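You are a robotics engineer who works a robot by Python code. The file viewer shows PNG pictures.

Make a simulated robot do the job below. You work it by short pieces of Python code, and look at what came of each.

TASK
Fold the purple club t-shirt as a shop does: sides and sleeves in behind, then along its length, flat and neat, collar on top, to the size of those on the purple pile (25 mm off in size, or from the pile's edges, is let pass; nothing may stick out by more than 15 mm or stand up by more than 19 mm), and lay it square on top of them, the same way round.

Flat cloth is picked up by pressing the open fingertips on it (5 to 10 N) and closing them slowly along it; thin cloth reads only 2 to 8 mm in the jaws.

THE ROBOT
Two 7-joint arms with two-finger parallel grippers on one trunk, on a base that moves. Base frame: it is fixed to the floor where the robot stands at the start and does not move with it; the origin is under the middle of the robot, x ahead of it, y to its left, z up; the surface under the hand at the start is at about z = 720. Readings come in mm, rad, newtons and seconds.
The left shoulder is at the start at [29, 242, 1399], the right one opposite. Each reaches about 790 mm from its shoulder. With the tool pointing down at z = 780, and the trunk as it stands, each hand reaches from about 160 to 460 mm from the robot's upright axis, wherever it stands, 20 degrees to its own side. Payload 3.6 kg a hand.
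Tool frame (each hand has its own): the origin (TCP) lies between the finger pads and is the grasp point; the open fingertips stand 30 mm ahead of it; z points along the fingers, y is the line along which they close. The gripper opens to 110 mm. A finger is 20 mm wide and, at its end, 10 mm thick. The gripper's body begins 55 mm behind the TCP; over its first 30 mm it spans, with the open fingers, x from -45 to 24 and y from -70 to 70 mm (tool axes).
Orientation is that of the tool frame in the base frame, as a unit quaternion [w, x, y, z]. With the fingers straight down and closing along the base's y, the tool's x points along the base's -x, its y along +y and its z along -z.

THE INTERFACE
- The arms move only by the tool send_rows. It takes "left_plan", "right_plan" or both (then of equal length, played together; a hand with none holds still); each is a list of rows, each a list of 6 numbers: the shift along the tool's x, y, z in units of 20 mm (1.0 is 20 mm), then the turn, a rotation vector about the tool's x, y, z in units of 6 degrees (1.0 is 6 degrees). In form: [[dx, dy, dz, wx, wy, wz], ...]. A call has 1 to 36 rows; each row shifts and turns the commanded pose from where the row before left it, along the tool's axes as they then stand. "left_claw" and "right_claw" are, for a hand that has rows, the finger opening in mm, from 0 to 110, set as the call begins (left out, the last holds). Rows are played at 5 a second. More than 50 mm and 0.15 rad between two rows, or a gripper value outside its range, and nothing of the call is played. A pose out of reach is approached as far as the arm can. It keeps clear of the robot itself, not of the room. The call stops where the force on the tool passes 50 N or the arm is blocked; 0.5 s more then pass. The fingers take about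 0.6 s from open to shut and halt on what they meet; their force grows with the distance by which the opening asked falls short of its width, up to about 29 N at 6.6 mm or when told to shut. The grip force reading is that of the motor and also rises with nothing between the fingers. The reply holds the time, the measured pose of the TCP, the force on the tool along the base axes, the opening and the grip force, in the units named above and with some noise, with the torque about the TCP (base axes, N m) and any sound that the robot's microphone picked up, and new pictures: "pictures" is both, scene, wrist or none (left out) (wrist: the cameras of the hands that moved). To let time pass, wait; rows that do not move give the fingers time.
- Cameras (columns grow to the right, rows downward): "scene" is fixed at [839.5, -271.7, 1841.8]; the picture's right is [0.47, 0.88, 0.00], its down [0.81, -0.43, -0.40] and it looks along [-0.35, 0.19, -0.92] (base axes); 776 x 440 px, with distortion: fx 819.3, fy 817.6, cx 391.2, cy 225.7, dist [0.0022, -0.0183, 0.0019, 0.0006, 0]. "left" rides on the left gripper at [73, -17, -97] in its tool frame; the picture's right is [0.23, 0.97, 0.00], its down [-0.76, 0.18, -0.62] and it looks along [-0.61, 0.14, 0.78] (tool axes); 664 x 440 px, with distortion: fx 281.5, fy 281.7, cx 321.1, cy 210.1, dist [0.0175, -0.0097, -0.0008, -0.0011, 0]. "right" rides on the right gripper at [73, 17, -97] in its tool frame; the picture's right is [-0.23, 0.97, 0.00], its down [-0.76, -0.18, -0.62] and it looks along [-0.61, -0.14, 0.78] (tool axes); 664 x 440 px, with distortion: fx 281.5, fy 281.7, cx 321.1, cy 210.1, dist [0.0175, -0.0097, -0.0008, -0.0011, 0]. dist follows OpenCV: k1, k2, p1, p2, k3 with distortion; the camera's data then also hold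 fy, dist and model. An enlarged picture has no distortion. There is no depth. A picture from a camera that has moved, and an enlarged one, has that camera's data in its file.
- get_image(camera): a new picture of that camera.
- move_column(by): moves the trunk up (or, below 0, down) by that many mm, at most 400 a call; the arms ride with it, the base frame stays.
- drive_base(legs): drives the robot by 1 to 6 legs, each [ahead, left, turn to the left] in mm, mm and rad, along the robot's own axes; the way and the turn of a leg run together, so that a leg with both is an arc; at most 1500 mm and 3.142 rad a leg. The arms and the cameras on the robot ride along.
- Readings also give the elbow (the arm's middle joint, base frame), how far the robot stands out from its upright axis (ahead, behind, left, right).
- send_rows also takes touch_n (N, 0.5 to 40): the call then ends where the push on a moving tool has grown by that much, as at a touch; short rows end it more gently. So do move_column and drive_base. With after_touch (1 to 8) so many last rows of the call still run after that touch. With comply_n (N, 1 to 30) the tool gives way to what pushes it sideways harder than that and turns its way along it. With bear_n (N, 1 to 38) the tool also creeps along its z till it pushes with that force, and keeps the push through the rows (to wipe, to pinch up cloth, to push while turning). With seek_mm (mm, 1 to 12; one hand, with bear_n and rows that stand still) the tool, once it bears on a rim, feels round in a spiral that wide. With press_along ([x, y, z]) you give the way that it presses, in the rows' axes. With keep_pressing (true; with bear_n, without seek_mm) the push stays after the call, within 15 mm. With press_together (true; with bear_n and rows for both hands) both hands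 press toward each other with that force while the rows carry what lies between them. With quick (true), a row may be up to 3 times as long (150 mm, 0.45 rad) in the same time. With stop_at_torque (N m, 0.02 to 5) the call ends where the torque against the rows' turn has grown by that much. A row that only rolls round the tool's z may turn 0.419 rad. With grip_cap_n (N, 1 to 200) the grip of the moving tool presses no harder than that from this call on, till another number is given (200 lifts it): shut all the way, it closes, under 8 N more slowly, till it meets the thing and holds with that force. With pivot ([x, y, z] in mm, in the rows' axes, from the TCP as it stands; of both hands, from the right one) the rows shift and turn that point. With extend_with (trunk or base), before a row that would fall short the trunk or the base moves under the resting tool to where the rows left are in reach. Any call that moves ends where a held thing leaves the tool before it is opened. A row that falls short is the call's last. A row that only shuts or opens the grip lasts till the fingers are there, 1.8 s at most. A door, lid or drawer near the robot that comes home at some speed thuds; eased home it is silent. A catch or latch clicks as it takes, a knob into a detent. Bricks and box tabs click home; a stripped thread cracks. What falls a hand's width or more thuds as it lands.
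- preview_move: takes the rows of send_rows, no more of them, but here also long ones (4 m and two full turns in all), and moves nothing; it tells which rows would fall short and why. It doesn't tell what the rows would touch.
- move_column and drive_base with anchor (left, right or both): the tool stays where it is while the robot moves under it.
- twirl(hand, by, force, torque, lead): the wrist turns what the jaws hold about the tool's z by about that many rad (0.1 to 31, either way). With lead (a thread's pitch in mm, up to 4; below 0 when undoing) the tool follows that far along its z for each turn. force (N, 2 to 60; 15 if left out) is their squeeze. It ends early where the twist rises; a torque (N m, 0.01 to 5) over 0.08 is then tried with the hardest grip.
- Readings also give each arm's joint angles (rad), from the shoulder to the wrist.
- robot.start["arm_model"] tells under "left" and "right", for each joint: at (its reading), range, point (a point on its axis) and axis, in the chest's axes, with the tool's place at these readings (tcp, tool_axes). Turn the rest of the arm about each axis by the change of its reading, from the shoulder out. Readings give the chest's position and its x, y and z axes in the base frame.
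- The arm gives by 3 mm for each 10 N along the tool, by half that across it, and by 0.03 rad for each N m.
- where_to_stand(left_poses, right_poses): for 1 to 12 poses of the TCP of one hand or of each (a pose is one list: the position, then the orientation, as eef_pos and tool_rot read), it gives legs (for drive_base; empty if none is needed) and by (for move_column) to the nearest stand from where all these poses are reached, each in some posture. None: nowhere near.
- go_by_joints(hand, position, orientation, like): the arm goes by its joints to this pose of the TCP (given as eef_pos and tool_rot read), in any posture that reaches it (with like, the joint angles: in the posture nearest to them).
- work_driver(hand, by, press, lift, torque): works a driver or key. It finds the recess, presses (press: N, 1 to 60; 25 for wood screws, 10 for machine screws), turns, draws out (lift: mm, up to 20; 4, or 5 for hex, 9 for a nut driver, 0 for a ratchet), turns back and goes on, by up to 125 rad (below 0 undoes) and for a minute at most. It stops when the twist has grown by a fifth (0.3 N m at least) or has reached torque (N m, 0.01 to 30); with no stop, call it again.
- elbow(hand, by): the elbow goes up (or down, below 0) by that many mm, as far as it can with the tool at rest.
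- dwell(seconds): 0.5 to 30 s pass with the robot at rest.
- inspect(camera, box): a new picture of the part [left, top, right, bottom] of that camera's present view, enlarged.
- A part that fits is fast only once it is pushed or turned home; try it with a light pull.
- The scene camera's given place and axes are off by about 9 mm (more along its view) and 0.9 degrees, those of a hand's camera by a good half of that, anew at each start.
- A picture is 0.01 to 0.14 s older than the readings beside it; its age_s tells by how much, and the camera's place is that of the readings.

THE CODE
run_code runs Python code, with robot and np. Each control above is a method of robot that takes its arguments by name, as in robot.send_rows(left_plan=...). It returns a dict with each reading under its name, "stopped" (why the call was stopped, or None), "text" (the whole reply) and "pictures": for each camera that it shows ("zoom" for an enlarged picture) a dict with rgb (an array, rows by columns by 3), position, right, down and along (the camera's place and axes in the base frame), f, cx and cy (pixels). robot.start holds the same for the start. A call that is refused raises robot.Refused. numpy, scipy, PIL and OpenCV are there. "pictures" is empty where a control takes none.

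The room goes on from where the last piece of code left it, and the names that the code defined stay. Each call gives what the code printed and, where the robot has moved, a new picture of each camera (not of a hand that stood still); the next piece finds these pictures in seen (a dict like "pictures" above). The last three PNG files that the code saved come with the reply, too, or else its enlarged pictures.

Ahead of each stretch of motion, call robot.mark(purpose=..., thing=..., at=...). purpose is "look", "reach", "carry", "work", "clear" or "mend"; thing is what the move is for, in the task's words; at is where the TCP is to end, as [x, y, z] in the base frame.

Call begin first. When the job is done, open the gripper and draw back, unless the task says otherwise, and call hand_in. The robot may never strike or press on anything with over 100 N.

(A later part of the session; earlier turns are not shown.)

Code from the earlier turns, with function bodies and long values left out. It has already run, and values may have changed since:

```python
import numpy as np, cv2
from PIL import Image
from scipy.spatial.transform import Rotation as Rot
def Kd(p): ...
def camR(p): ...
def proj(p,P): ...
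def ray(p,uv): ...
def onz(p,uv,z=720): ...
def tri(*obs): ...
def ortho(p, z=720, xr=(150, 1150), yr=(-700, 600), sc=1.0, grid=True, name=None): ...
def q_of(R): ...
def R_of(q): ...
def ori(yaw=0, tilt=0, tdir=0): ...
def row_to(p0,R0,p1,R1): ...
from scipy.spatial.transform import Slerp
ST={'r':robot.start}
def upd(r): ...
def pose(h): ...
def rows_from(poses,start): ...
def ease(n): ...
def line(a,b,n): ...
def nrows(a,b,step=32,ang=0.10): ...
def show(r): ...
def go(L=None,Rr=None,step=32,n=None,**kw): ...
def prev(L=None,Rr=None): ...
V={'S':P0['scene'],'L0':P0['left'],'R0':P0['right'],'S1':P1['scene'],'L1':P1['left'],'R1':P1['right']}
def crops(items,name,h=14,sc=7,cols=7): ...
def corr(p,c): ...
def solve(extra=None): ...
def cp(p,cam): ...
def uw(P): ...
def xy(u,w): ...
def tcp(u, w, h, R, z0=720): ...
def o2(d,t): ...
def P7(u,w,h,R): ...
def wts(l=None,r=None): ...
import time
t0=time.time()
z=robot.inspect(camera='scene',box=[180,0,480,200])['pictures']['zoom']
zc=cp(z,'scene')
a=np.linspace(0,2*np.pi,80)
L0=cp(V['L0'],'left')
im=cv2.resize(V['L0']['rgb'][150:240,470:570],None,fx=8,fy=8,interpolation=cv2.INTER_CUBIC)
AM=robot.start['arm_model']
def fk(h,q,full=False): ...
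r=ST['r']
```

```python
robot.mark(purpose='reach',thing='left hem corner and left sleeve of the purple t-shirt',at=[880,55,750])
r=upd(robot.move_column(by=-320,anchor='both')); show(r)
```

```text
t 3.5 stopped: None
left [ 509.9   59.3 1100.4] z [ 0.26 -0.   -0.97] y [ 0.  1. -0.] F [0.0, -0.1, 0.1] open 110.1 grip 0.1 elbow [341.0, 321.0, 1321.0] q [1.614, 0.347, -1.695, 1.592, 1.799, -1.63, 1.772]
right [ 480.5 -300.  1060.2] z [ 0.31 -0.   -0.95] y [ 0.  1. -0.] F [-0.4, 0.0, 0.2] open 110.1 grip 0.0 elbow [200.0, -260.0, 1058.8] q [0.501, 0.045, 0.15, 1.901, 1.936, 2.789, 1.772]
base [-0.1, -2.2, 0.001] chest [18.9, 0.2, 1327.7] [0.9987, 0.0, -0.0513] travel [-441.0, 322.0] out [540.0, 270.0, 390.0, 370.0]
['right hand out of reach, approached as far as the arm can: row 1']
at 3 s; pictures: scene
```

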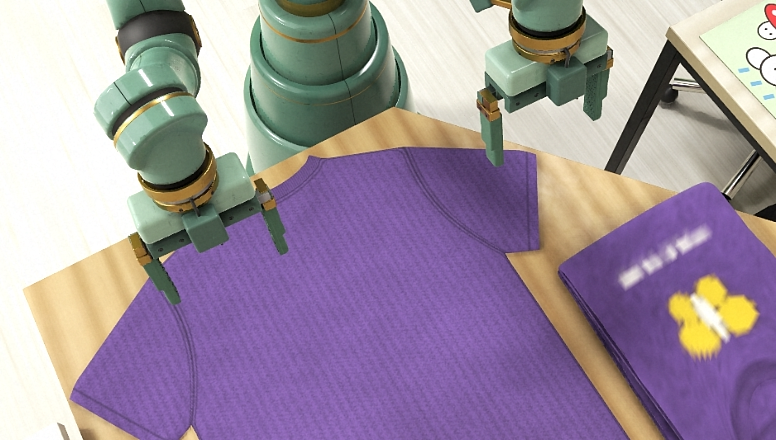

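```python
LIM=np.array(AM['left']['range'])
def chest_of(bx,by,hd,lev,tab=None):
    L=[0,-72,-200,-300,-400,-500]; pit=[0.0243,0.0513,0.10,0.14,0.22,0.38]
    if tab: L,pit=tab
    a=np.interp(-lev,[-l for l in L],pit)
    Rz=Rot.from_euler('z',hd,degrees=True).as_matrix()
    return np.array([bx,by,0])+Rz@[372*np.sin(a),0,1399.2+lev],Rz@Rot.from_euler('y',a).as_matrix()
def ik(h,ch,p,R,q0,it=60,el=None):
    c,Rc=ch; pt=Rc.T@(np.array(p)-c); Rt=Rc.T@R; q=np.array(q0,float)
    for i in range(it):
        T,RT,P,A=fk(h,q,True)
        e=np.r_[(pt-T)/300,Rot.from_matrix(Rt@RT.T).as_rotvec()]
        J=np.vstack([np.cross(A,T-P).T/300,A.T])
        if el is not None:
            ez=(Rc@P[3]+c)[2]; je=np.zeros(7); je[:3]=(np.cross(A[:3],P[3]-P[:3])@Rc.T)[:,2]/300
            J=np.vstack([J,0.05*je]); e=np.r_[e,0.05*(el-ez)/300]
        dq=J.T@np.linalg.solve(J@J.T+2e-4*np.eye(len(e)),e)
        m=np.abs(dq).max()
        q=np.clip(q+dq*min(1,0.3/max(m,1e-9)),LIM[:,0]+.05,LIM[:,1]-.05)
        if m<1e-4: break
    T,RT,P,A=fk(h,q,True)
    return q,np.linalg.norm(pt-T),Rot.from_matrix(Rt@RT.T).magnitude(),np.vstack([P[[1,3,5]],T])@Rc.T+c
def segd(a,b,c,d):
    t=np.linspace(0,1,14)[:,None]
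    return np.linalg.norm((a+(b-a)*t)[:,None]-(c+(d-c)*t)[None],axis=2).min()
OUT=[(-715,-385),(-710,235),(-262,615),(4,615),(4,-383)]
print(uw([655,440]),uw([215,33]))
OUT[2]=tuple(uw([655,440]))
TP=np.array([xy(*p) for p in OUT],np.float32)
def tdist(p): return -cv2.pointPolygonTest(TP,(float(p[0]),float(p[1])),True)
qL=ST['r']['left_joint angles'];qR=ST['r']['right_joint angles']
def evalstand(st,Lp,Rp,eL=None,eR=None,v=True,qL0=None,qR0=None):
    ch=chest_of(*st); ql=qL0 or qL; qr=qR0 or [0.6,1.0,-1.0,1.6,1.8,1.8,1.0]
    if v: print('stand',st,'axis to table',round(tdist(st[:2])),'chest',ch[0].round(0),round(tdist(ch[0])))
    for (pl,Rl),(pr,Rr) in zip(Lp,Rp):
        ql,e1,a1,A=ik('left',ch,pl,Rl,ql,el=eL or ch[0][2]); qr,e2,a2,B=ik('right',ch,pr,Rr,qr,el=eR or ch[0][2]-30)
        d=min(segd(A[i],A[i+1],B[j],B[j+1]) for i in range(3) for j in range(3))
        lo=np.r_[st[:2],ch[0][2]-372]; 
        dt=min(segd(lo,ch[0],B[j],B[j+1]) for j in (1,2)); dl=min(segd(lo,ch[0],A[j],A[j+1]) for j in (1,2))
        print(' L err %.0f %.2f ext %.0f'%(e1,a1,np.linalg.norm(A[2]-A[0])),ql.round(1),A[1].round(0),'| R err %.0f %.2f ext %.0f'%(e2,a2,np.linalg.norm(B[2]-B[0])),qr.round(1),B[1].round(0),'| arms %.0f trunk L %.0f R %.0f'%(d,dl,dt))
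def PP(u,w,h,R): return (tcp(u,w,h,R),R)
TD=2.45
LpB=[PP(-25,218,0,o2(TD,35)),PP(-25,138,70,o2(TD,35)),PP(-25,58,8,o2(TD,35))]
RpB=[PP(-520,343,0,o2(TD,0)),PP(-520,138,160,o2(TD,0)),PP(-520,-67,8,o2(TD,0))]
for st in ((100,200,-55,-320),(110,180,-45,-350),(100,130,-55,-320),(80,230,-60,-380)):
    evalstand(st,LpB,RpB)
```

```text
[-252.33077183  622.25531865] [-709.32681807  234.436271  ]
stand (100, 200, -55, -320) axis to table 200 chest [ 133.  153. 1079.] 143
 L err 0 0.00 ext 520 [ 1.8  0.9 -2.4  1.3  1.4 -1.   2. ] [ 653.  239. 1079.] | R err 59 0.59 ext 471 [ 1.3 -0.4 -1.8  1.5 -2.5  1.8  3. ] [ 204. -136.  960.] | arms 234 trunk L 527 R 255
 L err 0 0.00 ext 546 [ 1.8  0.8 -2.1  1.1  1.5 -1.2  1.9] [ 646.  197. 1079.] | R err 0 0.07 ext 466 [ 1.6 -0.1 -1.4  1.6 -2.5  2.2  3. ] [ 173. -216. 1047.] | arms 304 trunk L 514 R 327
 L err 51 0.22 ext 597 [ 1.7  0.3 -2.5  0.5  2.3 -0.9  1.5] [ 583.   80. 1032.] | R err 0 0.00 ext 552 [ 1.7  0.  -2.   1.  -1.8  1.4  2.7] [ 146. -241. 1049.] | arms 350 trunk L 458 R 395
stand (110, 180, -45, -350) axis to table 178 chest [ 157.  133. 1049.] 112
 L err 0 0.00 ext 518 [ 1.8  0.8 -2.2  1.3  1.4 -1.1  1.9] [ 654.  262. 1049.] | R err 61 0.14 ext 456 [ 1.7 -0.4 -1.9  1.6 -2.1  1.6 -2.3] [ 294. -157. 1017.] | arms 220 trunk L 513 R 263
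 L err 0 0.00 ext 550 [ 1.8  0.6 -2.   1.   1.5 -1.3  1.8] [ 644.  207. 1049.] | R err 0 0.13 ext 412 [ 1.7  0.1 -1.3  1.8 -2.5  2.3 -3. ] [ 226. -267. 1024.] | arms 316 trunk L 492 R 314
 L err 47 0.21 ext 598 [ 1.7  0.1 -2.5  0.4  2.3 -1.   1.5] [ 579.   89. 1013.] | R err 0 0.34 ext 476 [ 1.7  0.4 -1.8  1.5 -2.1  1.6 -3. ] [ 146. -328. 1024.] | arms 353 trunk L 426 R 448
stand (100, 130, -55, -320) axis to table 150 chest [ 133.   83. 1079.] 95
 L err 0 0.00 ext 492 [ 1.9  1.1 -2.4  1.4  1.2 -1.   2. ] [ 654.  239. 1079.] | R err 143 0.53 ext 487 [ 1.2 -0.4 -1.8  1.5 -2.5  1.8  3. ] [ 197. -196.  935.] | arms 270 trunk L 544 R 256
 L err 0 0.00 ext 509 [ 1.8  1.  -2.1  1.3  1.4 -1.3  1.9] [ 656.  202. 1079.] | R err 0 0.21 ext 463 [ 1.6 -0.3 -1.4  1.6 -2.5  2.2  3. ] [ 202. -250. 1042.] | arms 260 trunk L 536 R 289
 L err 26 0.07 ext 569 [ 1.8  0.6 -2.5  0.9  1.8 -0.9  1.8] [ 623.   67. 1071.] | R err 0 0.02 ext 523 [ 1.7 -0.  -1.9  1.2 -1.9  1.4  3. ] [ 150. -308. 1049.] | arms 364 trunk L 491 R 391
stand (80, 230, -60, -380) axis to table 235 chest [ 118.  165. 1019.] 162
 L err 0 0.00 ext 505 [ 1.9  1.2 -2.1  1.4  1.4 -1.2  1.9] [ 650.  277. 1019.] | R err 124 0.25 ext 487 [ 1.7 -0.4 -1.8  1.5 -2.1  1.7 -2.7] [ 175. -149.  985.] | arms 258 trunk L 544 R 288
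 L err 0 0.00 ext 539 [ 1.8  1.  -1.8  1.1  1.5 -1.5  1.8] [ 645.  215. 1019.] | R err 0 0.60 ext 504 [ 1.7 -0.3 -1.3  1.4 -2.6  2.4 -3. ] [ 158. -174. 1015.] | arms 307 trunk L 530 R 325
 L err 20 0.07 ext 598 [ 1.8  0.4 -2.5  0.5  2.2 -1.   1.5] [584.  78. 996.] | R err 0 0.86 ext 580 [ 1.7 -0.2 -1.8  0.8 -1.9  1.6 -3. ] [ 140. -193. 1000.] | arms 353 trunk L 475 R 359
at 3 s; pictures: none, as the robot has not moved
```

```python
def rotm(a,d):
    d=np.asarray(d,float)[...,None,None]; K=np.array([[0,-a[2],a[1]],[a[2],0,-a[0]],[-a[1],a[0],0]])
    return np.eye(3)+np.sin(d)*K+(1-np.cos(d))*(K@K)
def ang(a,u,v):
    u=u-(u@a)[...,None]*a; v=v-(v@a)[...,None]*a
    return np.arctan2(np.cross(u,v)@a,(u*v).sum(-1))
def dec(R,a1,a2,a3,sg):
    q=R@a3; c=a1@a2; n=np.cross(a1,a2)
    al=(c*(a2@a3)-q@a1)/(c*c-1); be=(c*(q@a1)-a2@a3)/(c*c-1)
    g2=(1-al**2-be**2-2*al*be*c)/(n@n); ok=g2>=0
    z=al[:,None]*a1+be[:,None]*a2+sg*np.sqrt(np.maximum(g2,0))[:,None]*n
    d2=ang(a2,np.broadcast_to(a3,z.shape),z); d1=ang(a1,z,q)
    R3=np.swapaxes(rotm(a1,d1)@rotm(a2,d2),1,2)@R
    e=np.cross(a3,a2); d3=ang(a3,np.broadcast_to(e,z.shape),R3@e)
    return np.c_[d1,d2,d3],ok
def wrap(q): return (q+np.pi)%(2*np.pi)-np.pi
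MD={}
for h in AM:
    A=np.array(AM[h]['axis']); A/=np.linalg.norm(A,axis=1)[:,None]; P=np.array(AM[h]['point'])
    q4=np.linspace(0.2,2.6,200); w=P[3]+rotm(A[3],q4-AM[h]['at'][3])@(P[5]-P[3])
    MD[h]=dict(A=A,P=P,at=np.array(AM[h]['at']),q4=q4,D=np.linalg.norm(w-P[1],axis=1),RT=np.array(AM[h]['tool_axes']).T)
def allik(h,ch,p,R,n=72):
    m=MD[h];A=m['A'];P=m['P'];c,Rc=ch
    pt=Rc.T@(np.array(p)-c); Rt=Rc.T@R; Wt=pt-190*Rt[:,2]; v=Wt-P[1]; D=np.linalg.norm(v)
    if D>m['D'][0] or D<m['D'][-1]: return None
    q4=np.interp(-D,-m['D'],m['q4']); R4=rotm(A[3],q4-m['at'][3]); w=P[3]+R4@(P[5]-P[3])-P[1]
    v/=D; w/=np.linalg.norm(w); x=np.cross(w,v); R0=rotm(x/np.linalg.norm(x),np.arctan2(np.linalg.norm(x),w@v))
    Rs=rotm(v,np.linspace(0,2*np.pi,n,endpoint=False))@R0
    E=(P[1]+Rs@(P[3]-P[1]))@Rc.T+c
    Rw=np.swapaxes(Rs@R4,1,2)@(Rt@m['RT'].T)
    Q=[];EE=[]
    for s1 in (1,-1):
        d,ok=dec(Rs,A[0],A[1],A[2],s1)
        for s2 in (1,-1):
            e,ok2=dec(Rw,A[4],A[5],A[6],s2)
            q=wrap(np.c_[d,np.full(n,q4-m['at'][3]),e]+m['at']); g=ok&ok2&(q>LIM[:,0]).all(1)&(q<LIM[:,1]).all(1)&(q[:,1]<1.5)
            Q.append(q[g]);EE.append(E[g])
    Q=np.vstack(Q);EE=np.vstack(EE)
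    if not len(Q): return None
    mg=np.minimum(Q-LIM[:,0],LIM[:,1]-Q); 
    return dict(q=Q,E=EE,mg=mg,S=Rc@P[1]+c,Wr=Rc@Wt+c,D=D,T=np.array(p))
s=allik('left',(np.array(r['chest position']),np.array(r['chest axes']).T),*pose('left'))
print(s['q'][np.argmin(np.abs(s['q']-qL).sum(1))].round(2),qL)
def best(h,ch,p,R,zmin=880,br=None):
    s=allik(h,ch,p,R)
    if s is None: return None
    g=s['E'][:,2]>zmin
    if br: g&=np.sign(s['q'][:,5])==br
    if not g.any(): return None
    sc=np.minimum(s['mg'][:,[0,1,2,4,5,6]].min(1),np.abs(s['q'][:,5])); sc[~g]=-1
    i=np.argmax(np.minimum(sc,0.4)-1e-4*np.abs(s['E'][:,2]-ch[0][2]+30))
    return dict(q=s['q'][i],m=sc[i],pts=np.array([s['S'],s['E'][i],s['Wr'],s['T']]),D=s['D'])
def score(st,Lp,Rp,v=False,bl=-1,brr=1):
    ch=chest_of(*st); out=[]
    lo=np.r_[st[:2],ch[0][2]-372]
    for (pl,Rl),(pr,Rr) in zip(Lp,Rp):
        a=best('left',ch,pl,Rl,br=bl); b=best('right',ch,pr,Rr,br=brr)
        if a is None or b is None:
            if v: print('  none',a is None,b is None); continue
            return -9
        A=a['pts'];B=b['pts']
        d=min(segd(A[i],A[i+1],B[j],B[j+1]) for i in range(3) for j in range(3))
        dt=min(segd(lo,ch[0],X[j],X[j+1]) for j in (1,2) for X in (A,B))
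        out+=[a['m']/0.3,b['m']/0.3,(603-a['D'])/30,(603-b['D'])/30,(d-130)/70,(dt-180)/60]
        if v: print('  L ext %.0f'%a['D'],a['q'].round(1),A[1].round(0),'| R ext %.0f'%b['D'],b['q'].round(1),B[1].round(0),'| arms %.0f trunk %.0f'%(d,dt))
    return min(out) if out else -9
def flip(R): return R@np.diag([-1,-1,1.])
def search(Lf,Rf,bxs,bys,hds,levs,top=6):
    res=[]
    for bx in bxs:
      for by in bys:
        if tdist((bx,by))<140: continue
        for hd in hds:
          for lev in levs:
            st=(bx,by,hd,lev)
            for ka,Lp in Lf.items():
              ch=chest_of(*st)
              if any(np.linalg.norm(p-190*R[:,2]-ch[0]-ch[1]@MD['left']['P'][1])>598 for p,R in Lp): continue
              for kb,Rp in Rf.items(): res.append((round(score(st,Lp,Rp),2),st,ka,kb))
    res.sort(key=lambda x:-x[0])
    for x in res[:top]: print(x)
    return res
Lf={(d,t):[PP(-25,218,0,o2(TD,t)),PP(-25,58,8,o2(d,t))] for d,t in ((TD,38),)}
Rf={}
for nm,R in (('y30',o2(92,30)),('y30f',flip(o2(92,30))),('d30',o2(50,30)),('d30f',flip(o2(50,30)))):
    Rf[nm]=[PP(-520,350,0,R),PP(-520,-74,8,R)]
t0=time.time()
res=search(Lf,Rf,(30,70,110),(-50,0,50,100,150,200),(-30,-45,-60),(-320,-400,-470),12)
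print(time.time()-t0)
```

```text
[ 1.6   0.35 -1.67  1.59  1.79 -1.65  1.78] [1.614, 0.347, -1.695, 1.592, 1.799, -1.63, 1.772]
(np.float64(0.62), (70, 200, -45, -470), (2.45, 38), 'y30')
(np.float64(0.62), (70, 200, -45, -470), (2.45, 38), 'y30f')
(np.float64(0.62), (110, 200, -45, -470), (2.45, 38), 'y30')
(np.float64(0.62), (110, 200, -45, -470), (2.45, 38), 'y30f')
(np.float64(0.61), (110, 200, -60, -320), (2.45, 38), 'd30')
(np.float64(0.61), (110, 200, -60, -320), (2.45, 38), 'd30f')
(np.float64(0.57), (70, 100, -30, -470), (2.45, 38), 'y30')
(np.float64(0.57), (70, 100, -30, -470), (2.45, 38), 'y30f')
(np.float64(0.52), (110, 150, -45, -400), (2.45, 38), 'y30')
(np.float64(0.52), (110, 150, -45, -400), (2.45, 38), 'y30f')
(np.float64(0.28), (110, 200, -60, -400), (2.45, 38), 'd30f')
(np.float64(0.27), (110, 150, -45, -470), (2.45, 38), 'y30')
2.2297661304473877
at 3 s; pictures: none, as the robot has not moved
```

```python
score((110,200,-50,-400),Lf[(TD,38)],Rf['y30'],True)
score((110,200,-50,-400),Lf[(TD,38)],Rf['y30f'],True)
Lf2={(d,t):[PP(-30,-218,0,o2(d,t)),PP(-30,-58,8,o2(d,t))] for d,t in ((TD,40),(-20,40),(-42,40))}
Rf2={}
for nm,R1,R2 in (('y30',o2(92,0),o2(92,35)),('y30f',flip(o2(92,0)),flip(o2(92,35))),('x',o2(TD,20),ori(TD,30,60))):
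    Rf2[nm]=[PP(-520,-350,0,R1),PP(-520,74,8,R2)]
res=search(Lf2,Rf2,(0,30,55,80),(-200,-150,-100,-50,0,50),(-15,-30,-45,-60),(-320,-400,-470,-510),12)
print('pinch only'); res=search({k:v[:1] for k,v in Lf2.items()},{k:v[:1] for k,v in Rf2.items()},(0,30,55,80),(-400,-300,-200,-100,0),(-15,-30,-45,-60),(-320,-400,-470),6)
print('land only'); res=search({k:v[1:] for k,v in Lf2.items()},{k:v[1:] for k,v in Rf2.items()},(0,30,55,80),(-200,-150,-100,-50,0,50),(-15,-30,-45,-60),(-320,-400,-470),6)
```

```text
L ext 479 [ 1.6  1.  -1.7  1.5  1.3 -1.5  2. ] [670. 306. 965.] | R ext 429 [ 1.5 -0.2 -1.6  1.8 -2.   1.4  2.2] [ 241. -192.  899.] | arms 242 trunk 263
  L ext 579 [ 1.7  0.5 -1.8  0.8  1.4 -1.4  1.8] [633. 127. 969.] | R ext 557 [ 1.7  0.3 -1.7  1.  -1.7  1.9  0.7] [ 145. -303.  966.] | arms 413 trunk 442
  L ext 479 [ 1.6  1.  -1.7  1.5  1.3 -1.5  2. ] [670. 306. 965.] | R ext 429 [ 1.5 -0.2 -1.6  1.8 -2.   1.4 -1. ] [ 241. -192.  899.] | arms 242 trunk 263
  L ext 579 [ 1.7  0.5 -1.8  0.8  1.4 -1.4  1.8] [633. 127. 969.] | R ext 557 [ 1.7  0.3 -1.7  1.  -1.7  1.9 -2.4] [ 145. -303.  966.] | arms 413 trunk 442
(np.float64(0.89), (80, -150, -30, -470), (-20, 40), 'y30')
(np.float64(0.89), (80, -150, -30, -470), (-20, 40), 'y30f')
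(np.float64(0.89), (80, -150, -30, -470), (-42, 40), 'y30')
(np.float64(0.89), (80, -150, -30, -470), (-42, 40), 'y30f')
(np.float64(0.83), (55, -150, -30, -510), (-42, 40), 'y30')
(np.float64(0.83), (55, -150, -30, -510), (-42, 40), 'y30f')
(np.float64(0.83), (55, -50, -45, -510), (-20, 40), 'y30')
(np.float64(0.83), (55, -50, -45, -510), (-20, 40), 'y30f')
(np.float64(0.83), (55, -50, -45, -510), (-42, 40), 'y30')
(np.float64(0.83), (55, -50, -45, -510), (-42, 40), 'y30f')
(np.float64(0.81), (55, -50, -45, -470), (-42, 40), 'y30')
(np.float64(0.81), (55, -50, -45, -470), (-42, 40), 'y30f')
pinch only
(np.float64(2.06), (80, -300, -30, -400), (-20, 40), 'y30')
(np.float64(2.06), (80, -300, -30, -400), (-20, 40), 'y30f')
(np.float64(1.97), (80, -200, -45, -400), (-20, 40), 'y30')
(np.float64(1.97), (80, -200, -45, -400), (-20, 40), 'y30f')
(np.float64(1.97), (80, -200, -45, -400), (-42, 40), 'y30')
(np.float64(1.97), (80, -200, -45, -400), (-42, 40), 'y30f')
land only
(np.float64(1.68), (55, -50, -30, -470), (-20, 40), 'y30')
(np.float64(1.68), (55, -50, -30, -470), (-20, 40), 'y30f')
(np.float64(1.68), (55, -50, -30, -470), (-42, 40), 'y30')
(np.float64(1.68), (55, -50, -30, -470), (-42, 40), 'y30f')
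(np.float64(1.66), (55, 50, -45, -470), (-20, 40), 'y30')
(np.float64(1.66), (55, 50, -45, -470), (-20, 40), 'y30f')
at 3 s; pictures: none, as the robot has not moved
```

```python
cases=[('Lpinch',(110,200,-50,-400),PP(-520,350,0,o2(92,30))),('Lland',(110,200,-50,-400),PP(-520,-74,8,o2(92,30))),
('Lpinch50',(110,200,-50,-400),PP(-520,350,0,o2(50,30))),
('Rpinch',(70,-150,-35,-450),PP(-520,-350,0,o2(92,0))),('Rland',(70,-150,-35,-450),PP(-520,74,8,o2(92,35))),
('shoulder',(-50,-190,0,-450),PP(-640,-115,0,o2(0,0))),('far',(50,-190,0,-450),PP(-60,-115,10,o2(0,35))),
('hang',(150,250,0,-300),PP(-60,320,380,o2(0,30)))]
for nm,st,(p,R) in cases:
    ch=chest_of(*st); s=allik('right',ch,p,R)
    print(nm)
    if s is None: continue
    for br in (1,-1):
        g=(np.sign(s['q'][:,5])==br)&(s['E'][:,2]>850)
        idx=np.where(g)[0]; idx=idx[np.argsort(s['E'][idx,2])]
        for i in idx[np.linspace(0,len(idx)-1,3).astype(int)] if len(idx) else []: print('   ',br,s['q'][i].round(1),s['E'][i].round(0))
```

```text
Lpinch
    1 [ 1.3 -0.2 -1.5  1.8 -2.2  1.6  2.1] [ 232. -181.  865.]
    1 [ 1.7 -0.2 -1.8  1.8 -1.7  1.1  2.2] [ 255. -196.  971.]
    1 [ 2.2 -0.4 -2.1  1.8 -0.9  0.6  2. ] [ 268. -144. 1086.]
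    -1 [ 1.3 -0.2 -1.5  1.8  1.9 -1.6 -0.1] [ 232. -181.  865.]
    -1 [ 1.7 -0.2 -1.8  1.8  2.1 -1.1 -0.3] [ 255. -196.  971.]
    -1 [ 2.2 -0.4 -2.1  1.8  2.6 -0.6 -0.8] [ 268. -144. 1086.]
Lland
    1 [ 1.3  0.1 -0.8  1.  -2.8  2.6  0.4] [ 157. -268.  876.]
    1 [ 1.7  0.3 -1.7  1.  -1.7  1.9  0.7] [ 145. -303.  966.]
    1 [ 2.   0.1 -2.5  1.  -0.7  1.5  0.5] [ 182. -273. 1050.]
    -1 [ 1.3  0.1 -0.6  1.   2.4 -2.8 -0.6] [ 166. -255.  863.]
    -1 [ 1.5  0.2 -1.2  1.   2.5 -2.2 -1. ] [ 144. -293.  917.]
    -1 [ 1.8  0.2 -1.9  1.   2.8 -1.7 -1.4] [ 151. -301.  995.]
Lpinch50
    1 [ 1.5 -0.2 -1.7  2.  -2.5  1.4 -3. ] [ 238. -203.  911.]
    1 [ 1.9 -0.2 -1.9  2.  -2.3  0.9 -2.7] [ 259. -192. 1012.]
    1 [ 2.2 -0.4 -2.   2.  -2.2  0.5 -2.3] [ 264. -140. 1102.]
    -1 [ 1.3 -0.2 -1.6  2.   1.4 -1.6  0.9] [ 220. -189.  852.]
    -1 [ 1.7 -0.2 -1.8  2.   1.4 -1.1  1. ] [ 252. -201.  972.]
    -1 [ 2.2 -0.4 -2.   2.   1.2 -0.5  1.2] [ 264. -140. 1102.]
Rpinch
    1 [ 1.5  0.5 -1.2  1.8 -2.7  2.4  1.3] [ 188. -684.  863.]
    1 [ 2.2  0.5 -1.9  1.8 -1.8  1.5  1.7] [ 189. -687. 1013.]
    1 [ 2.6  0.2 -2.6  1.8 -1.1  0.9  1.6] [ 218. -596. 1131.]
    -1 [ 1.5  0.5 -1.2  1.8  2.2 -2.4 -0.1] [ 188. -684.  863.]
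    -1 [ 2.2  0.5 -1.9  1.8  2.2 -1.5 -0.5] [ 189. -687. 1013.]
    -1 [ 2.6  0.2 -2.6  1.8  2.6 -0.9 -1. ] [ 218. -596. 1131.]
Rland
    1 [ 1.6 -0.2 -1.5  1.8 -2.1  1.4  2.5] [ 325. -515.  862.]
    1 [ 2.1 -0.2 -1.8  1.8 -1.5  0.8  2.6] [ 333. -512.  992.]
    1 [ 2.5 -0.4 -2.1  1.8 -0.3  0.4  1.9] [ 309. -441. 1098.]
    -1 [ 1.6 -0.2 -1.5  1.8  1.9 -1.4  0.1] [ 325. -515.  862.]
    -1 [ 2.  -0.2 -1.7  1.8  2.1 -0.9 -0.1] [ 334. -517.  974.]
    -1 [ 2.4 -0.4 -2.   1.8  2.8 -0.4 -0.8] [ 314. -455. 1086.]
shoulder
    1 [ 1.5  0.6 -1.2  2.5 -2.6  2.4 -2.3] [ 335. -587.  853.]
    1 [ 2.4  0.6 -2.1  2.5 -1.8  1.3 -1.7] [ 332. -574. 1062.]
    1 [ 2.9  0.1 -2.6  2.5 -1.1  0.5 -1.8] [ 259. -435. 1200.]
    -1 [ 1.5  0.6 -1.2  2.5  2.4 -2.4  2.7] [ 335. -587.  853.]
    -1 [ 2.4  0.6 -2.1  2.5  2.  -1.3  2.2] [ 332. -574. 1062.]
    -1 [ 2.9  0.1 -2.6  2.5  2.3 -0.5  1.6] [ 259. -435. 1200.]
far
    1 [ 1.5 -0.2 -0.1  0.6  2.6  1.5  3. ] [ 475. -360.  873.]
    1 [ 1.8  0.  -1.4  0.6 -2.4  1.2 -2.9] [ 491. -412.  921.]
    1 [ 2.1 -0.1 -2.5  0.6 -1.2  0.9 -2.8] [ 487. -387.  977.]
    -1 [ 1.5 -0.2 -0.1  0.6  0.3 -1.5  0.7] [ 475. -360.  873.]
    -1 [ 1.7 -0.  -1.   0.6  1.1 -1.4  0.9] [ 487. -404.  898.]
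    -1 [ 2.1 -0.1 -2.5  0.6  2.4 -0.9  0.8] [ 487. -387.  977.]
hang
    1 [ 1.7 -0.2 -0.   0.7  2.2  2.2  2.5] [ 524.   85. 1126.]
    1 [ 1.7 -0.4  0.4  0.7  1.9  2.2  2.4] [ 513.  117. 1132.]
    1 [ 2.3  0.  -2.4  0.7 -1.3  1.4 -3. ] [ 489.   27. 1259.]
    -1 [ 1.7 -0.2 -0.   0.7  0.7 -2.2  1. ] [ 524.   85. 1126.]
    -1 [ 1.9  0.1 -1.   0.7  1.6 -2.   1.2] [ 527.   16. 1165.]
    -1 [ 2.4 -0.  -2.5  0.7  2.8 -1.3  0.9] [ 483.   38. 1266.]
at 3 s; pictures: none, as the robot has not moved
```

```python
def chest_now(): r=ST['r']; return np.array(r['chest position']),np.array(r['chest axes']).T
Rr=o2(70,15); pr=[370,-200,1100]
s=allik('right',chest_now(),pr,Rr); g=np.where(s['q'][:,5]<0)[0]
i=g[np.argmin(np.abs(s['E'][g,2]-1270)+1000*(s['E'][g,1]>-242))]
print(s['q'][i].round(2),s['E'][i].round(0))
q0=np.array(ST['r']['right_joint angles']);c,Rc=chest_now()
for u in np.linspace(0,1,7):
    T,RT,P,A=fk('right',q0*(1-u)+s['q'][i]*u,True); print((Rc@T+c).round(0),(Rc@P[3]+c).round(0))
like=[float(v) for v in s['q'][i]]
```

```text
[ 1.25  1.04 -1.3   2.23  1.91 -1.65  0.42] [ 210. -497. 1269.]
[ 480. -300. 1060.] [ 200. -260. 1059.]
[ 540. -384. 1213.] [ 229. -304. 1086.]
[ 552. -328. 1408.] [ 249. -348. 1120.]
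[ 503. -165. 1487.] [ 257. -390. 1158.]
[ 438.  -35. 1393.] [ 253. -429. 1198.]
[ 393.  -50. 1218.] [ 238. -465. 1235.]
[ 370. -200. 1100.] [ 210. -497. 1269.]
at 3 s; pictures: none, as the robot has not moved
```

```python
Rr=o2(45,15); pr=[400,-290,1090]
s=allik('right',chest_now(),pr,Rr); g=np.where(s['q'][:,5]<0)[0]
i=g[np.argmin(np.abs(s['E'][g,2]-1270)+1000*(s['E'][g,1]>-242))]
print(s['q'][i].round(2),s['E'][i].round(0))
for u in np.linspace(0,1,7):
    T,RT,P,A=fk('right',q0*(1-u)+s['q'][i]*u,True); print((Rc@T+c).round(0),(Rc@P[3]+c).round(0))
like=[float(v) for v in s['q'][i]]
robot.mark(purpose='reach',thing='left sleeve of the purple t-shirt',at=pr)
try:
    r=upd(robot.go_by_joints(hand='right',position=pr,orientation=q_of(Rr),like=like)); show(r)
except robot.Refused as e: print('refused',e)
```

```text
[ 0.99  1.21 -1.03  2.13  1.84 -1.65  0.57] [ 156. -524. 1260.]
[ 480. -300. 1060.] [ 200. -260. 1059.]
[ 528. -412. 1193.] [ 217. -314. 1080.]
[ 549. -386. 1375.] [ 227. -366. 1109.]
[ 531. -243. 1454.] [ 226. -414. 1144.]
[ 495. -120. 1369.] [ 214. -458. 1183.]
[ 453. -137. 1202.] [ 190. -495. 1222.]
[ 400. -290. 1090.] [ 156. -524. 1260.]
t 8.9 stopped: None
left [ 509.8   59.4 1100.2] z [ 0.26 -0.   -0.97] y [0. 1. 0.] F [0.1, 0.0, 0.0] open 110.1 grip 0.1 elbow [342.1, 321.0, 1320.9] q [1.618, 0.349, -1.695, 1.593, 1.801, -1.632, 1.773]
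right [ 400.1 -289.7 1089.6] z [ 0.19  0.18 -0.97] y [-0.7   0.71 -0.  ] F [-0.3, 0.1, 0.0] open 110.1 grip 0.0 elbow [155.1, -524.0, 1258.0] q [0.986, 1.208, -1.016, 2.14, 1.836, -1.653, 0.581]
base [-0.1, -2.2, 0.001] chest [19.3, -0.2, 1326.6] [0.9987, 0.0, -0.0519] travel [-441.0, 322.0] out [540.0, 270.0, 390.0, 600.0]
at 9 s; pictures: scene, right
```

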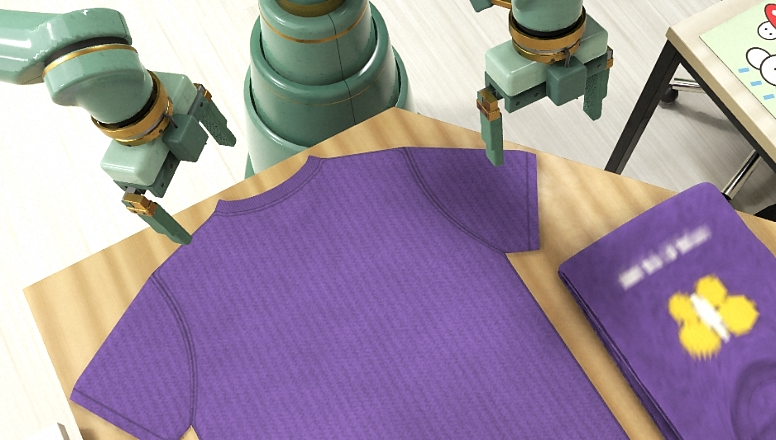

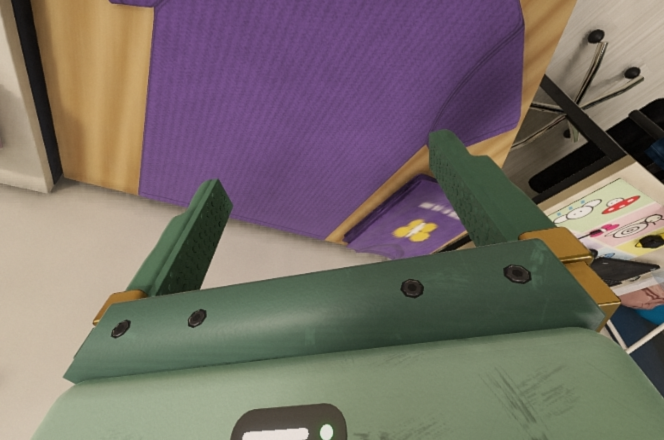

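```python
P2=dict(seen)
r=upd(robot.move_column(by=-230)); show(r)
```

```text
t 12.2 stopped: None
left [510.   59.5 871. ] z [ 0.26 -0.   -0.97] y [ 0.  1. -0.] F [-0.1, -0.3, 0.1] open 110.1 grip 0.1 elbow [403.0, 339.0, 1105.1] q [1.868, 0.408, -1.759, 1.881, 1.799, -1.646, 2.009]
right [ 400.  -290.3  860.2] z [ 0.19  0.18 -0.97] y [-0.7   0.71 -0.  ] F [-0.4, 0.0, -0.1] open 110.1 grip 0.1 elbow [173.9, -543.1, 1044.0] q [0.969, 1.374, -0.866, 2.386, 1.799, -1.588, 0.648]
base [-0.2, -2.2, 0.001] chest [86.3, -0.1, 1098.0] [0.9711, 0.0, -0.2388] travel [-211.0, 552.0] out [540.0, 270.0, 400.0, 610.0]
at 12 s; pictures: scene, right, left
```

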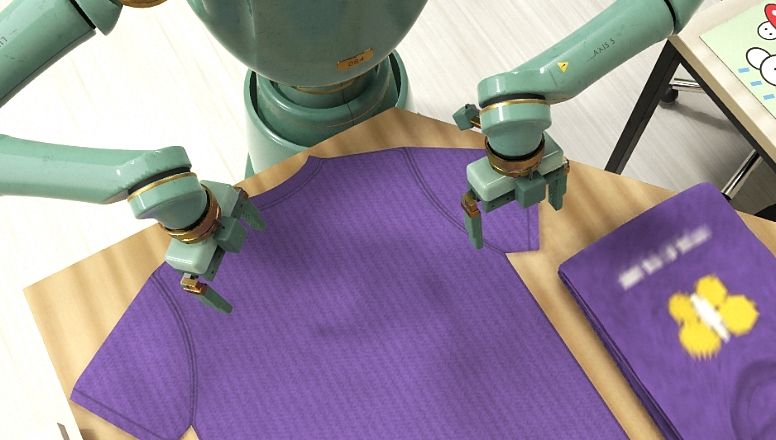

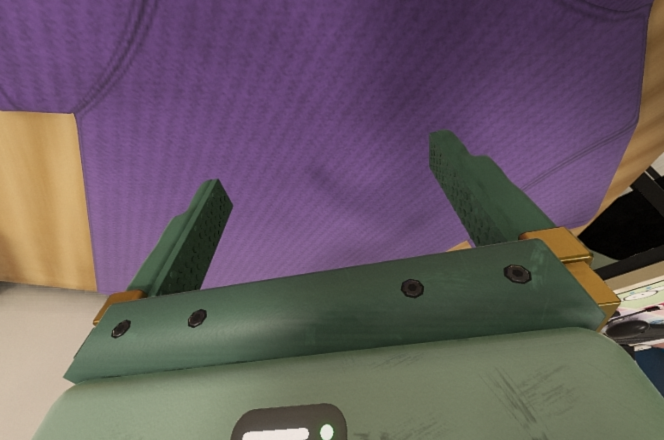

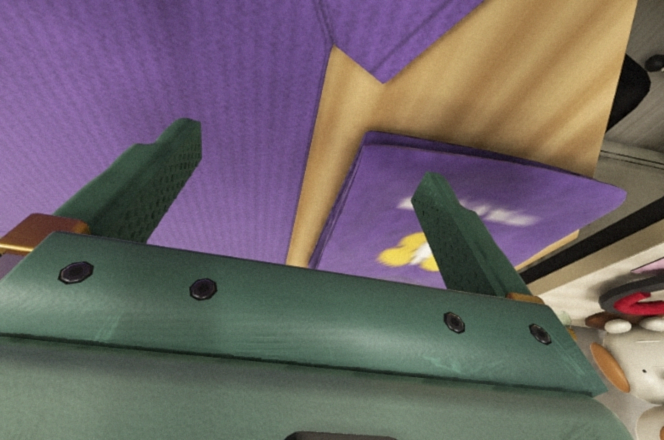

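```python
P3=dict(seen)
def chest_of(bx,by,hd,lev):
    a=np.interp(-lev,[0,72,302,400,513],[0.0243,0.0515,0.241,0.355,0.51])
    Rz=Rot.from_euler('z',hd,degrees=True).as_matrix()
    return np.array([bx,by,0])+Rz@[361*np.sin(a),0,1399.2+lev],Rz@Rot.from_euler('y',a).as_matrix()
def score(st,Lp,Rp,v=False,bl=-1,brr=-1):
    ch=chest_of(*st); out=[]
    lo=ch[0]-300*ch[1][:,2]
    for (pl,Rl),(pr,Rr) in zip(Lp,Rp):
        a=best('left',ch,pl,Rl,br=bl); b=best('right',ch,pr,Rr,br=brr)
        if a is None or b is None:
            if v: print('  none',a is None,b is None); continue
            return -9
        A=a['pts'];B=b['pts']
        d=min(segd(A[i],A[i+1],B[j],B[j+1]) for i in range(3) for j in range(3))
        dt=min(segd(lo,ch[0],X[j],X[j+1]) for j in (1,2) for X in (A,B))
        out+=[a['m']/0.3,b['m']/0.3,(603-a['D'])/30,(603-b['D'])/30,(d-130)/70,(dt-180)/60]
        if v: print('  L ext %.0f'%a['D'],a['q'].round(1),A[1].round(0),'| R ext %.0f'%b['D'],b['q'].round(1),B[1].round(0),'| arms %.0f trunk %.0f'%(d,dt))
    return float(min(out)) if out else -9
Lf={t:[PP(-25,218,0,o2(TD,t)),PP(-25,58,8,o2(TD,t))] for t in (35,40)}
Rf={}
for nm,R in (('y30',o2(92,30)),('y15',o2(92,15)),('d30',o2(55,30)),('x0',o2(TD,0)),('x20',o2(TD,20))):
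    Rf[nm]=[PP(-520,348,0,R),PP(-520,-72,8,R)]
res=search(Lf,Rf,(20,50,80,110,140),(50,100,150,200,250),(-25,-35,-45,-55,-65),(-302,-350,-400),10)
for k in Rf: print(k,[x for x in res if x[3]==k][:2])
print([x for x in res if x[1][3]==-302][:3])
z=robot.inspect(camera='scene',box=[160,0,480,200])
```

```text
(0.99, (140, 250, -55, -350), 35, 'y30')
(0.99, (140, 250, -55, -350), 40, 'y30')
(0.9, (140, 200, -45, -350), 35, 'y30')
(0.9, (140, 200, -45, -350), 40, 'y30')
(0.86, (140, 250, -55, -400), 35, 'y30')
(0.86, (140, 250, -55, -400), 40, 'y30')
(0.84, (110, 200, -45, -400), 35, 'y30')
(0.84, (110, 200, -45, -400), 40, 'y30')
(0.76, (140, 250, -45, -400), 35, 'y30')
(0.76, (140, 250, -45, -400), 40, 'y30')
y30 [(0.99, (140, 250, -55, -350), 35, 'y30'), (0.99, (140, 250, -55, -350), 40, 'y30')]
y15 [(0.55, (140, 250, -55, -350), 35, 'y15'), (0.55, (140, 250, -55, -350), 40, 'y15')]
d30 [(0.7, (110, 250, -55, -350), 40, 'd30'), (0.64, (110, 200, -55, -302), 35, 'd30')]
x0 [(0.27, (140, 200, -45, -302), 40, 'x0'), (0.27, (140, 250, -55, -302), 40, 'x0')]
x20 [(0.09, (110, 250, -65, -302), 35, 'x20'), (0.09, (110, 250, -65, -302), 40, 'x20')]
[(0.74, (140, 200, -55, -302), 35, 'y30'), (0.74, (140, 200, -55, -302), 40, 'y30'), (0.68, (110, 150, -45, -302), 40, 'y30')]
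at 12 s; pictures: 154_zoom.png
```

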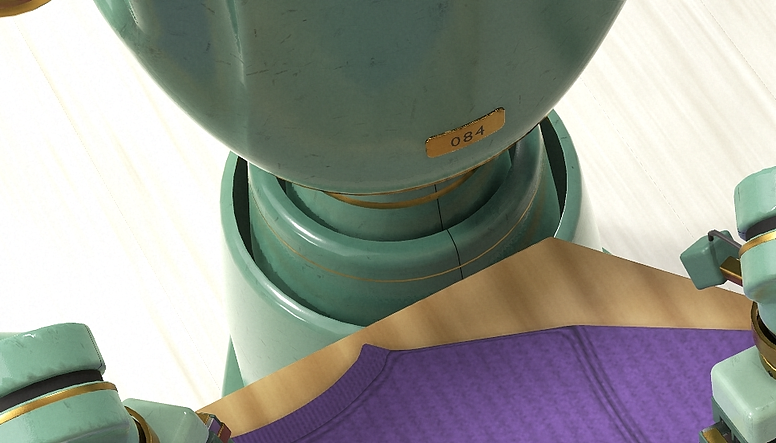

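```python
def leg_to(x,y,hd):
    bx,by,h=ST['r']['robot x, y, heading']; th=np.radians(hd)-h
    d=np.array([[np.cos(h),np.sin(h)],[-np.sin(h),np.cos(h)]])@[x-bx,y-by]
    if abs(th)>1e-3: d=np.linalg.solve(np.array([[np.sin(th),-(1-np.cos(th))],[1-np.cos(th),np.sin(th)]])/th,d)
    return [float(d[0]),float(d[1]),float(th)]
print(leg_to(30,170,-52))
robot.mark(purpose='reach',thing='left hem corner and left sleeve of the purple t-shirt',at=[880,55,750])
r=upd(robot.drive_base(legs=[leg_to(30,170,-52)])); show(r)
```

```text
[-49.96071828505334, 173.95727265460815, -0.9085712110370514]
t 14.9 stopped: None
left [ 386.6 -199.2  870.4] z [ 0.15 -0.21 -0.97] y [ 0.8  0.6 -0. ] F [0.1, 0.0, 0.2] open 110.1 grip 0.1 elbow [544.1, 55.1, 1103.9] q [1.868, 0.407, -1.759, 1.88, 1.799, -1.646, 2.009]
right [  42.1 -323.6  859.8] z [ 0.26 -0.04 -0.97] y [ 0.14  0.99 -0.  ] F [0.1, 0.2, 0.1] open 110.1 grip 0.1 elbow [-295.9, -298.1, 1044.0] q [0.967, 1.372, -0.866, 2.386, 1.798, -1.587, 0.648]
base [30.4, 171.5, -0.92] chest [82.4, 102.0, 1098.0] [0.5881, -0.7728, -0.2387] travel [-211.0, 552.0] out [540.0, 300.0, 400.0, 610.0]
at 15 s; pictures: scene, right, left
```

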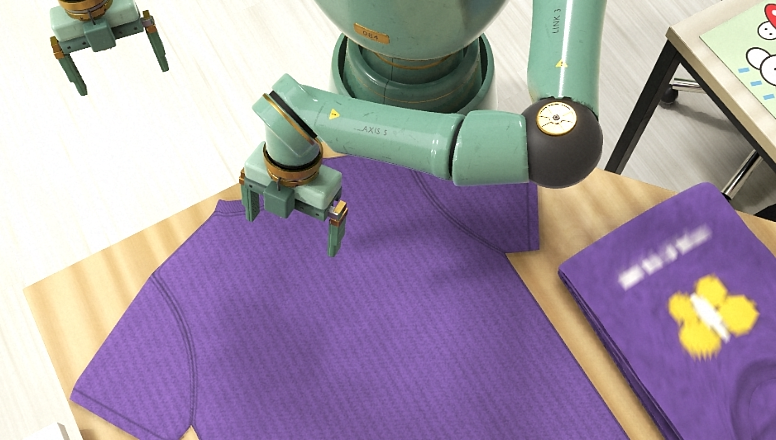

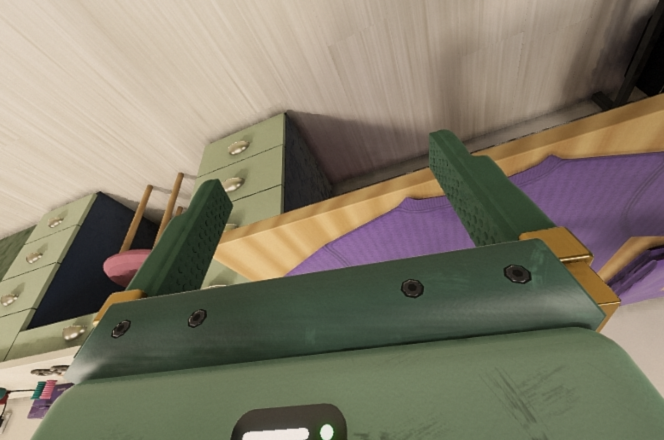

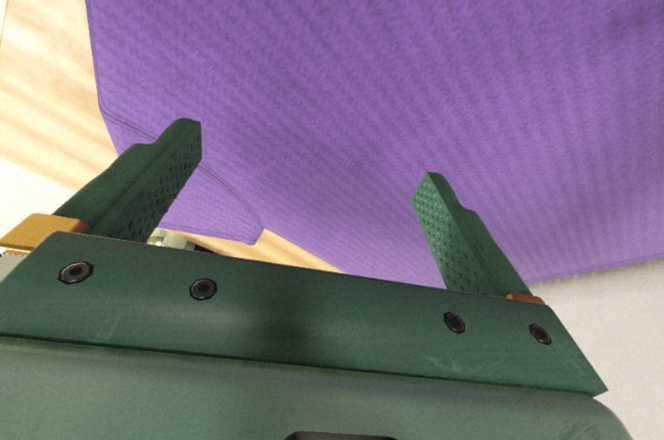

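```python
P4=dict(seen)
Lf2={(d,t):[PP(-30,-218,0,o2(d,t)),PP(-30,-58,8,o2(d,t))] for d,t in ((TD,35),(TD,40),(-20,35))}
Rf2={}
for nm,R1,R2 in (('y0-30',o2(92,0),o2(92,30)),('y30',o2(92,30),o2(92,30)),('x',o2(TD,0),ori(TD,30,92))):
    Rf2[nm]=[PP(-520,-350,0,R1),PP(-520,74,8,R2)]
for lev in (-350,-380,-410):
    print(lev); res=search(Lf2,Rf2,(40,60,78),(-200,-160,-120,-80,-40,0),(-25,-35,-45,-55),(lev,),4)
    res=search(Lf,{'y30':Rf['y30']},(100,120,140,160),(180,210,240,270),(-40,-46,-52,-58),(lev,),3)
```

```text
-350
(0.55, (78, -160, -35, -350), (-20, 35), 'y0-30')
(0.55, (78, -160, -35, -350), (-20, 35), 'y30')
(0.55, (78, -160, -35, -350), (-20, 35), 'x')
(0.36, (78, -80, -45, -350), (-20, 35), 'y0-30')
(1.1, (140, 240, -52, -350), 35, 'y30')
(1.1, (140, 240, -52, -350), 40, 'y30')
(1.0, (160, 270, -52, -350), 40, 'y30')
-380
(0.63, (78, -80, -45, -380), (-20, 35), 'y0-30')
(0.63, (78, -80, -45, -380), (-20, 35), 'y30')
(0.63, (78, -80, -45, -380), (-20, 35), 'x')
(0.52, (78, -160, -35, -380), (2.45, 40), 'x')
(1.2, (140, 270, -52, -380), 40, 'y30')
(1.0, (160, 270, -58, -380), 35, 'y30')
(1.0, (160, 270, -58, -380), 40, 'y30')
-410
(0.83, (78, -120, -35, -410), (-20, 35), 'y0-30')
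(0.83, (78, -120, -35, -410), (-20, 35), 'y30')
(0.83, (78, -120, -35, -410), (-20, 35), 'x')
(0.63, (78, -200, -25, -410), (2.45, 40), 'y0-30')
(1.09, (120, 270, -52, -410), 35, 'y30')
(1.09, (120, 270, -52, -410), 40, 'y30')
(0.92, (100, 270, -52, -410), 40, 'y30')
at 15 s; pictures: none, as the robot has not moved
```

```python
def inframe(p,c,Rc):
    q=dict(p); q['position']=Rc.T@(p['position']-c)
    for k in ('right','down','along'): q[k]=Rc.T@p[k]
    return q
ca=chest_of(-0.2,-2.2,0.06,-301.2); cb=chest_now()
print(ca[0],cb[0],chest_of(30.4,171.5,np.degrees(-0.92),-301.2)[0])
Sa=inframe(cp(P3['scene'],'scene'),*ca); Sb=inframe(cp(P4['scene'],'scene'),*cb)
lab,e=tri((Sa,np.array((355,59.))),(Sb,np.array((372,34.)))); print('label in chest frame',lab,e)
# silhouette ray of lower front outline in the chest's mid plane
for uv in ((338,84),):
    r_=ray(Sa,uv)[0]
    for zz in (-150,-200,-250,-300,-330): print(zz,(Sa['position']+r_*(zz-Sa['position'][2])/r_[2]).round(0))
for lev in (-380,-410,-450):
    c,Rc=chest_of(0,0,0,lev); print(lev,(c+Rc@lab).round(0),[(c+Rc@(Sa['position']+r_*(zz-Sa['position'][2])/r_[2])).round(0) for zz in (-250,-300)])
```

```text
[  85.73012297   -2.11001415 1098.        ] [  82.4  102.  1098. ] [  82.45822911  103.13381747 1098.        ]
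label in chest frame [ 142.06333923   -2.06629187 -267.9536253 ] [array([0.6, 1.5]), array([ 0.5, -1.5])]
-150 [ 204.  -66. -150.]
-200 [ 188.  -56. -200.]
-250 [ 171.  -46. -250.]
-300 [ 154.  -36. -300.]
-330 [ 144.  -30. -330.]
-380 [165.  -2. 720.] [array([198., -46., 727.]), array([166., -36., 685.])]
-410 [166.  -2. 688.] [array([199., -46., 694.]), array([166., -36., 654.])]
-450 [168.  -2. 647.] [array([201., -46., 651.]), array([166., -36., 612.])]
at 15 s; pictures: none, as the robot has not moved
```

```python
def cgap(st):
    c,Rc=chest_of(*st); z=Rc[:,2]; ctr=c+z*(720-c[2])/z[2]
    return tdist(ctr[:2])-148/z[2]
def search(Lf,Rf,bxs,bys,hds,levs,top=6,gap=15):
    res=[]
    for bx in bxs:
      for by in bys:
        for hd in hds:
          for lev in levs:
            st=(bx,by,hd,lev)
            if cgap(st)<gap: continue
            ch=chest_of(*st)
            for ka,Lp in Lf.items():
              if any(np.linalg.norm(p-190*R[:,2]-ch[0]-ch[1]@MD['left']['P'][1])>598 for p,R in Lp): continue
              for kb,Rp in Rf.items(): res.append((round(score(st,Lp,Rp),2),st,ka,kb,round(cgap(st))))
    res.sort(key=lambda x:-x[0])
    for x in res[:top]: print(x)
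    return res
Lf2={(d,t):[PP(-30,-218,0,o2(d,t)),PP(-30,-58,8,o2(d,t))] for d,t in ((TD,40),(-20,40))}
Rf2={k:Rf2[k] for k in ('y0-30',)}
for lev in (-350,-380,-410):
    print(lev); res=search(Lf2,Rf2,(20,30,40,50),(-240,-200,-160,-120,-80,-40,0),(-25,-35,-45,-55),(lev,),3)
    print(' pinch');res=search({k:v[:1] for k,v in Lf2.items()},{k:v[:1] for k,v in Rf2.items()},(20,30,40,50),(-300,-240,-200,-160,-120),(-25,-35,-45,-55),(lev,),2)
    print(' land');res=search({k:v[1:] for k,v in Lf2.items()},{k:v[1:] for k,v in Rf2.items()},(20,30,40,50),(-160,-120,-80,-40,0,40),(-25,-35,-45,-55),(lev,),2)
    print(' left');res=search(Lf,{'y30':Rf['y30']},(100,120,140,160),(180,210,240,270),(-40,-46,-52,-58),(lev,),3,gap=20)
```

```text
-350
(0.08, (40, -120, -45, -350), (-20, 40), 'y0-30', 21)
(0.02, (40, -200, -35, -350), (-20, 40), 'y0-30', 24)
(0.01, (30, -120, -45, -350), (-20, 40), 'y0-30', 31)
 pinch
(1.85, (50, -300, -35, -350), (-20, 40), 'y0-30', 17)
(1.72, (50, -300, -35, -350), (2.45, 40), 'y0-30', 17)
 land
(1.16, (40, -80, -35, -350), (-20, 40), 'y0-30', 19)
(1.11, (40, -160, -25, -350), (-20, 40), 'y0-30', 22)
 left
(1.1, (140, 240, -52, -350), 35, 'y30', 42)
(1.1, (140, 240, -52, -350), 40, 'y30', 42)
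(1.0, (160, 270, -52, -350), 40, 'y30', 51)
-380
(0.24, (30, -160, -35, -380), (-20, 40), 'y0-30', 23)
(-9, (20, -240, -35, -380), (2.45, 40), 'y0-30', 36)
(-9, (20, -240, -35, -380), (-20, 40), 'y0-30', 36)
 pinch
(1.86, (40, -300, -35, -380), (2.45, 40), 'y0-30', 18)
(1.86, (40, -300, -35, -380), (-20, 40), 'y0-30', 18)
 land
(1.13, (30, -40, -35, -380), (-20, 40), 'y0-30', 19)
(1.09, (30, -80, -35, -380), (2.45, 40), 'y0-30', 20)
 left
(1.2, (140, 270, -52, -380), 40, 'y30', 53)
(1.0, (160, 270, -58, -380), 35, 'y30', 40)
(1.0, (160, 270, -58, -380), 40, 'y30', 40)
-410
(0.23, (20, -160, -35, -410), (-20, 40), 'y0-30', 21)
(0.23, (20, -80, -45, -410), (-20, 40), 'y0-30', 22)
(0.14, (20, -240, -25, -410), (-20, 40), 'y0-30', 22)
 pinch
(1.83, (30, -300, -35, -410), (2.45, 40), 'y0-30', 16)
(1.83, (30, -300, -35, -410), (-20, 40), 'y0-30', 16)
 land
(1.36, (20, -40, -35, -410), (-20, 40), 'y0-30', 17)
(1.22, (20, -120, -25, -410), (-20, 40), 'y0-30', 18)
 left
(1.09, (120, 270, -52, -410), 35, 'y30', 53)
(1.09, (120, 270, -52, -410), 40, 'y30', 53)
(0.92, (100, 270, -52, -410), 40, 'y30', 67)
at 15 s; pictures: none, as the robot has not moved
```

```python
r=upd(robot.drive_base(legs=[leg_to(140,255,-52)])); show(r)
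def bez(a,mid,b,n):
    sl=Slerp([0,1],Rot.from_matrix([a[1],b[1]])); mid=np.array(mid,float)
    return [((1-u)**2*np.array(a[0])+2*u*(1-u)*mid+u*u*np.array(b[0]),sl(min(u,1)).as_matrix()) for u in ease(n)]
def plans(L=None,Rr=None):
    a={}
    if L is not None: a['left_plan']=rows_from(L,pose('left'))
    if Rr is not None: a['right_plan']=rows_from(Rr,pose('right'))
    return a
A=PP(-45,218,105,o2(TD,35)); B=PP(-521,335,105,o2(92,30))
print(A[0],B[0],pose('left')[0],pose('right')[0])
n=20
pl=plans(line(pose('left'),A,n),bez(pose('right'),[400,-130,880],B,n))
print(robot.preview_move(**pl)['text'])
```

```text
t 16.5 stopped: None
left [ 502.4 -111.   870.1] z [ 0.16 -0.2  -0.97] y [ 0.79  0.61 -0.  ] F [0.1, 0.4, -0.1] open 110.1 grip 0.0 elbow [655.9, 145.2, 1104.0] q [1.866, 0.408, -1.759, 1.88, 1.799, -1.646, 2.009]
right [ 159.2 -238.9  859.6] z [ 0.26 -0.03 -0.97] y [ 0.13  0.99 -0.  ] F [0.1, 0.0, 0.1] open 110.1 grip 0.1 elbow [-179.8, -217.1, 1043.1] q [0.967, 1.372, -0.867, 2.384, 1.798, -1.588, 0.648]
base [139.6, 252.2, -0.909] chest [194.9, 186.8, 1097.9] [0.5962, -0.7664, -0.2391] travel [-211.0, 552.0] out [540.0, 300.0, 400.0, 610.0]
[862.23060718  44.24151901 855.31032569] [399.37931045 126.53144951 855.98076211] [ 502.4 -111.   870.1] [ 159.2 -238.9  859.6]
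every row is in reach
at 16 s; pictures: scene, right, left
```

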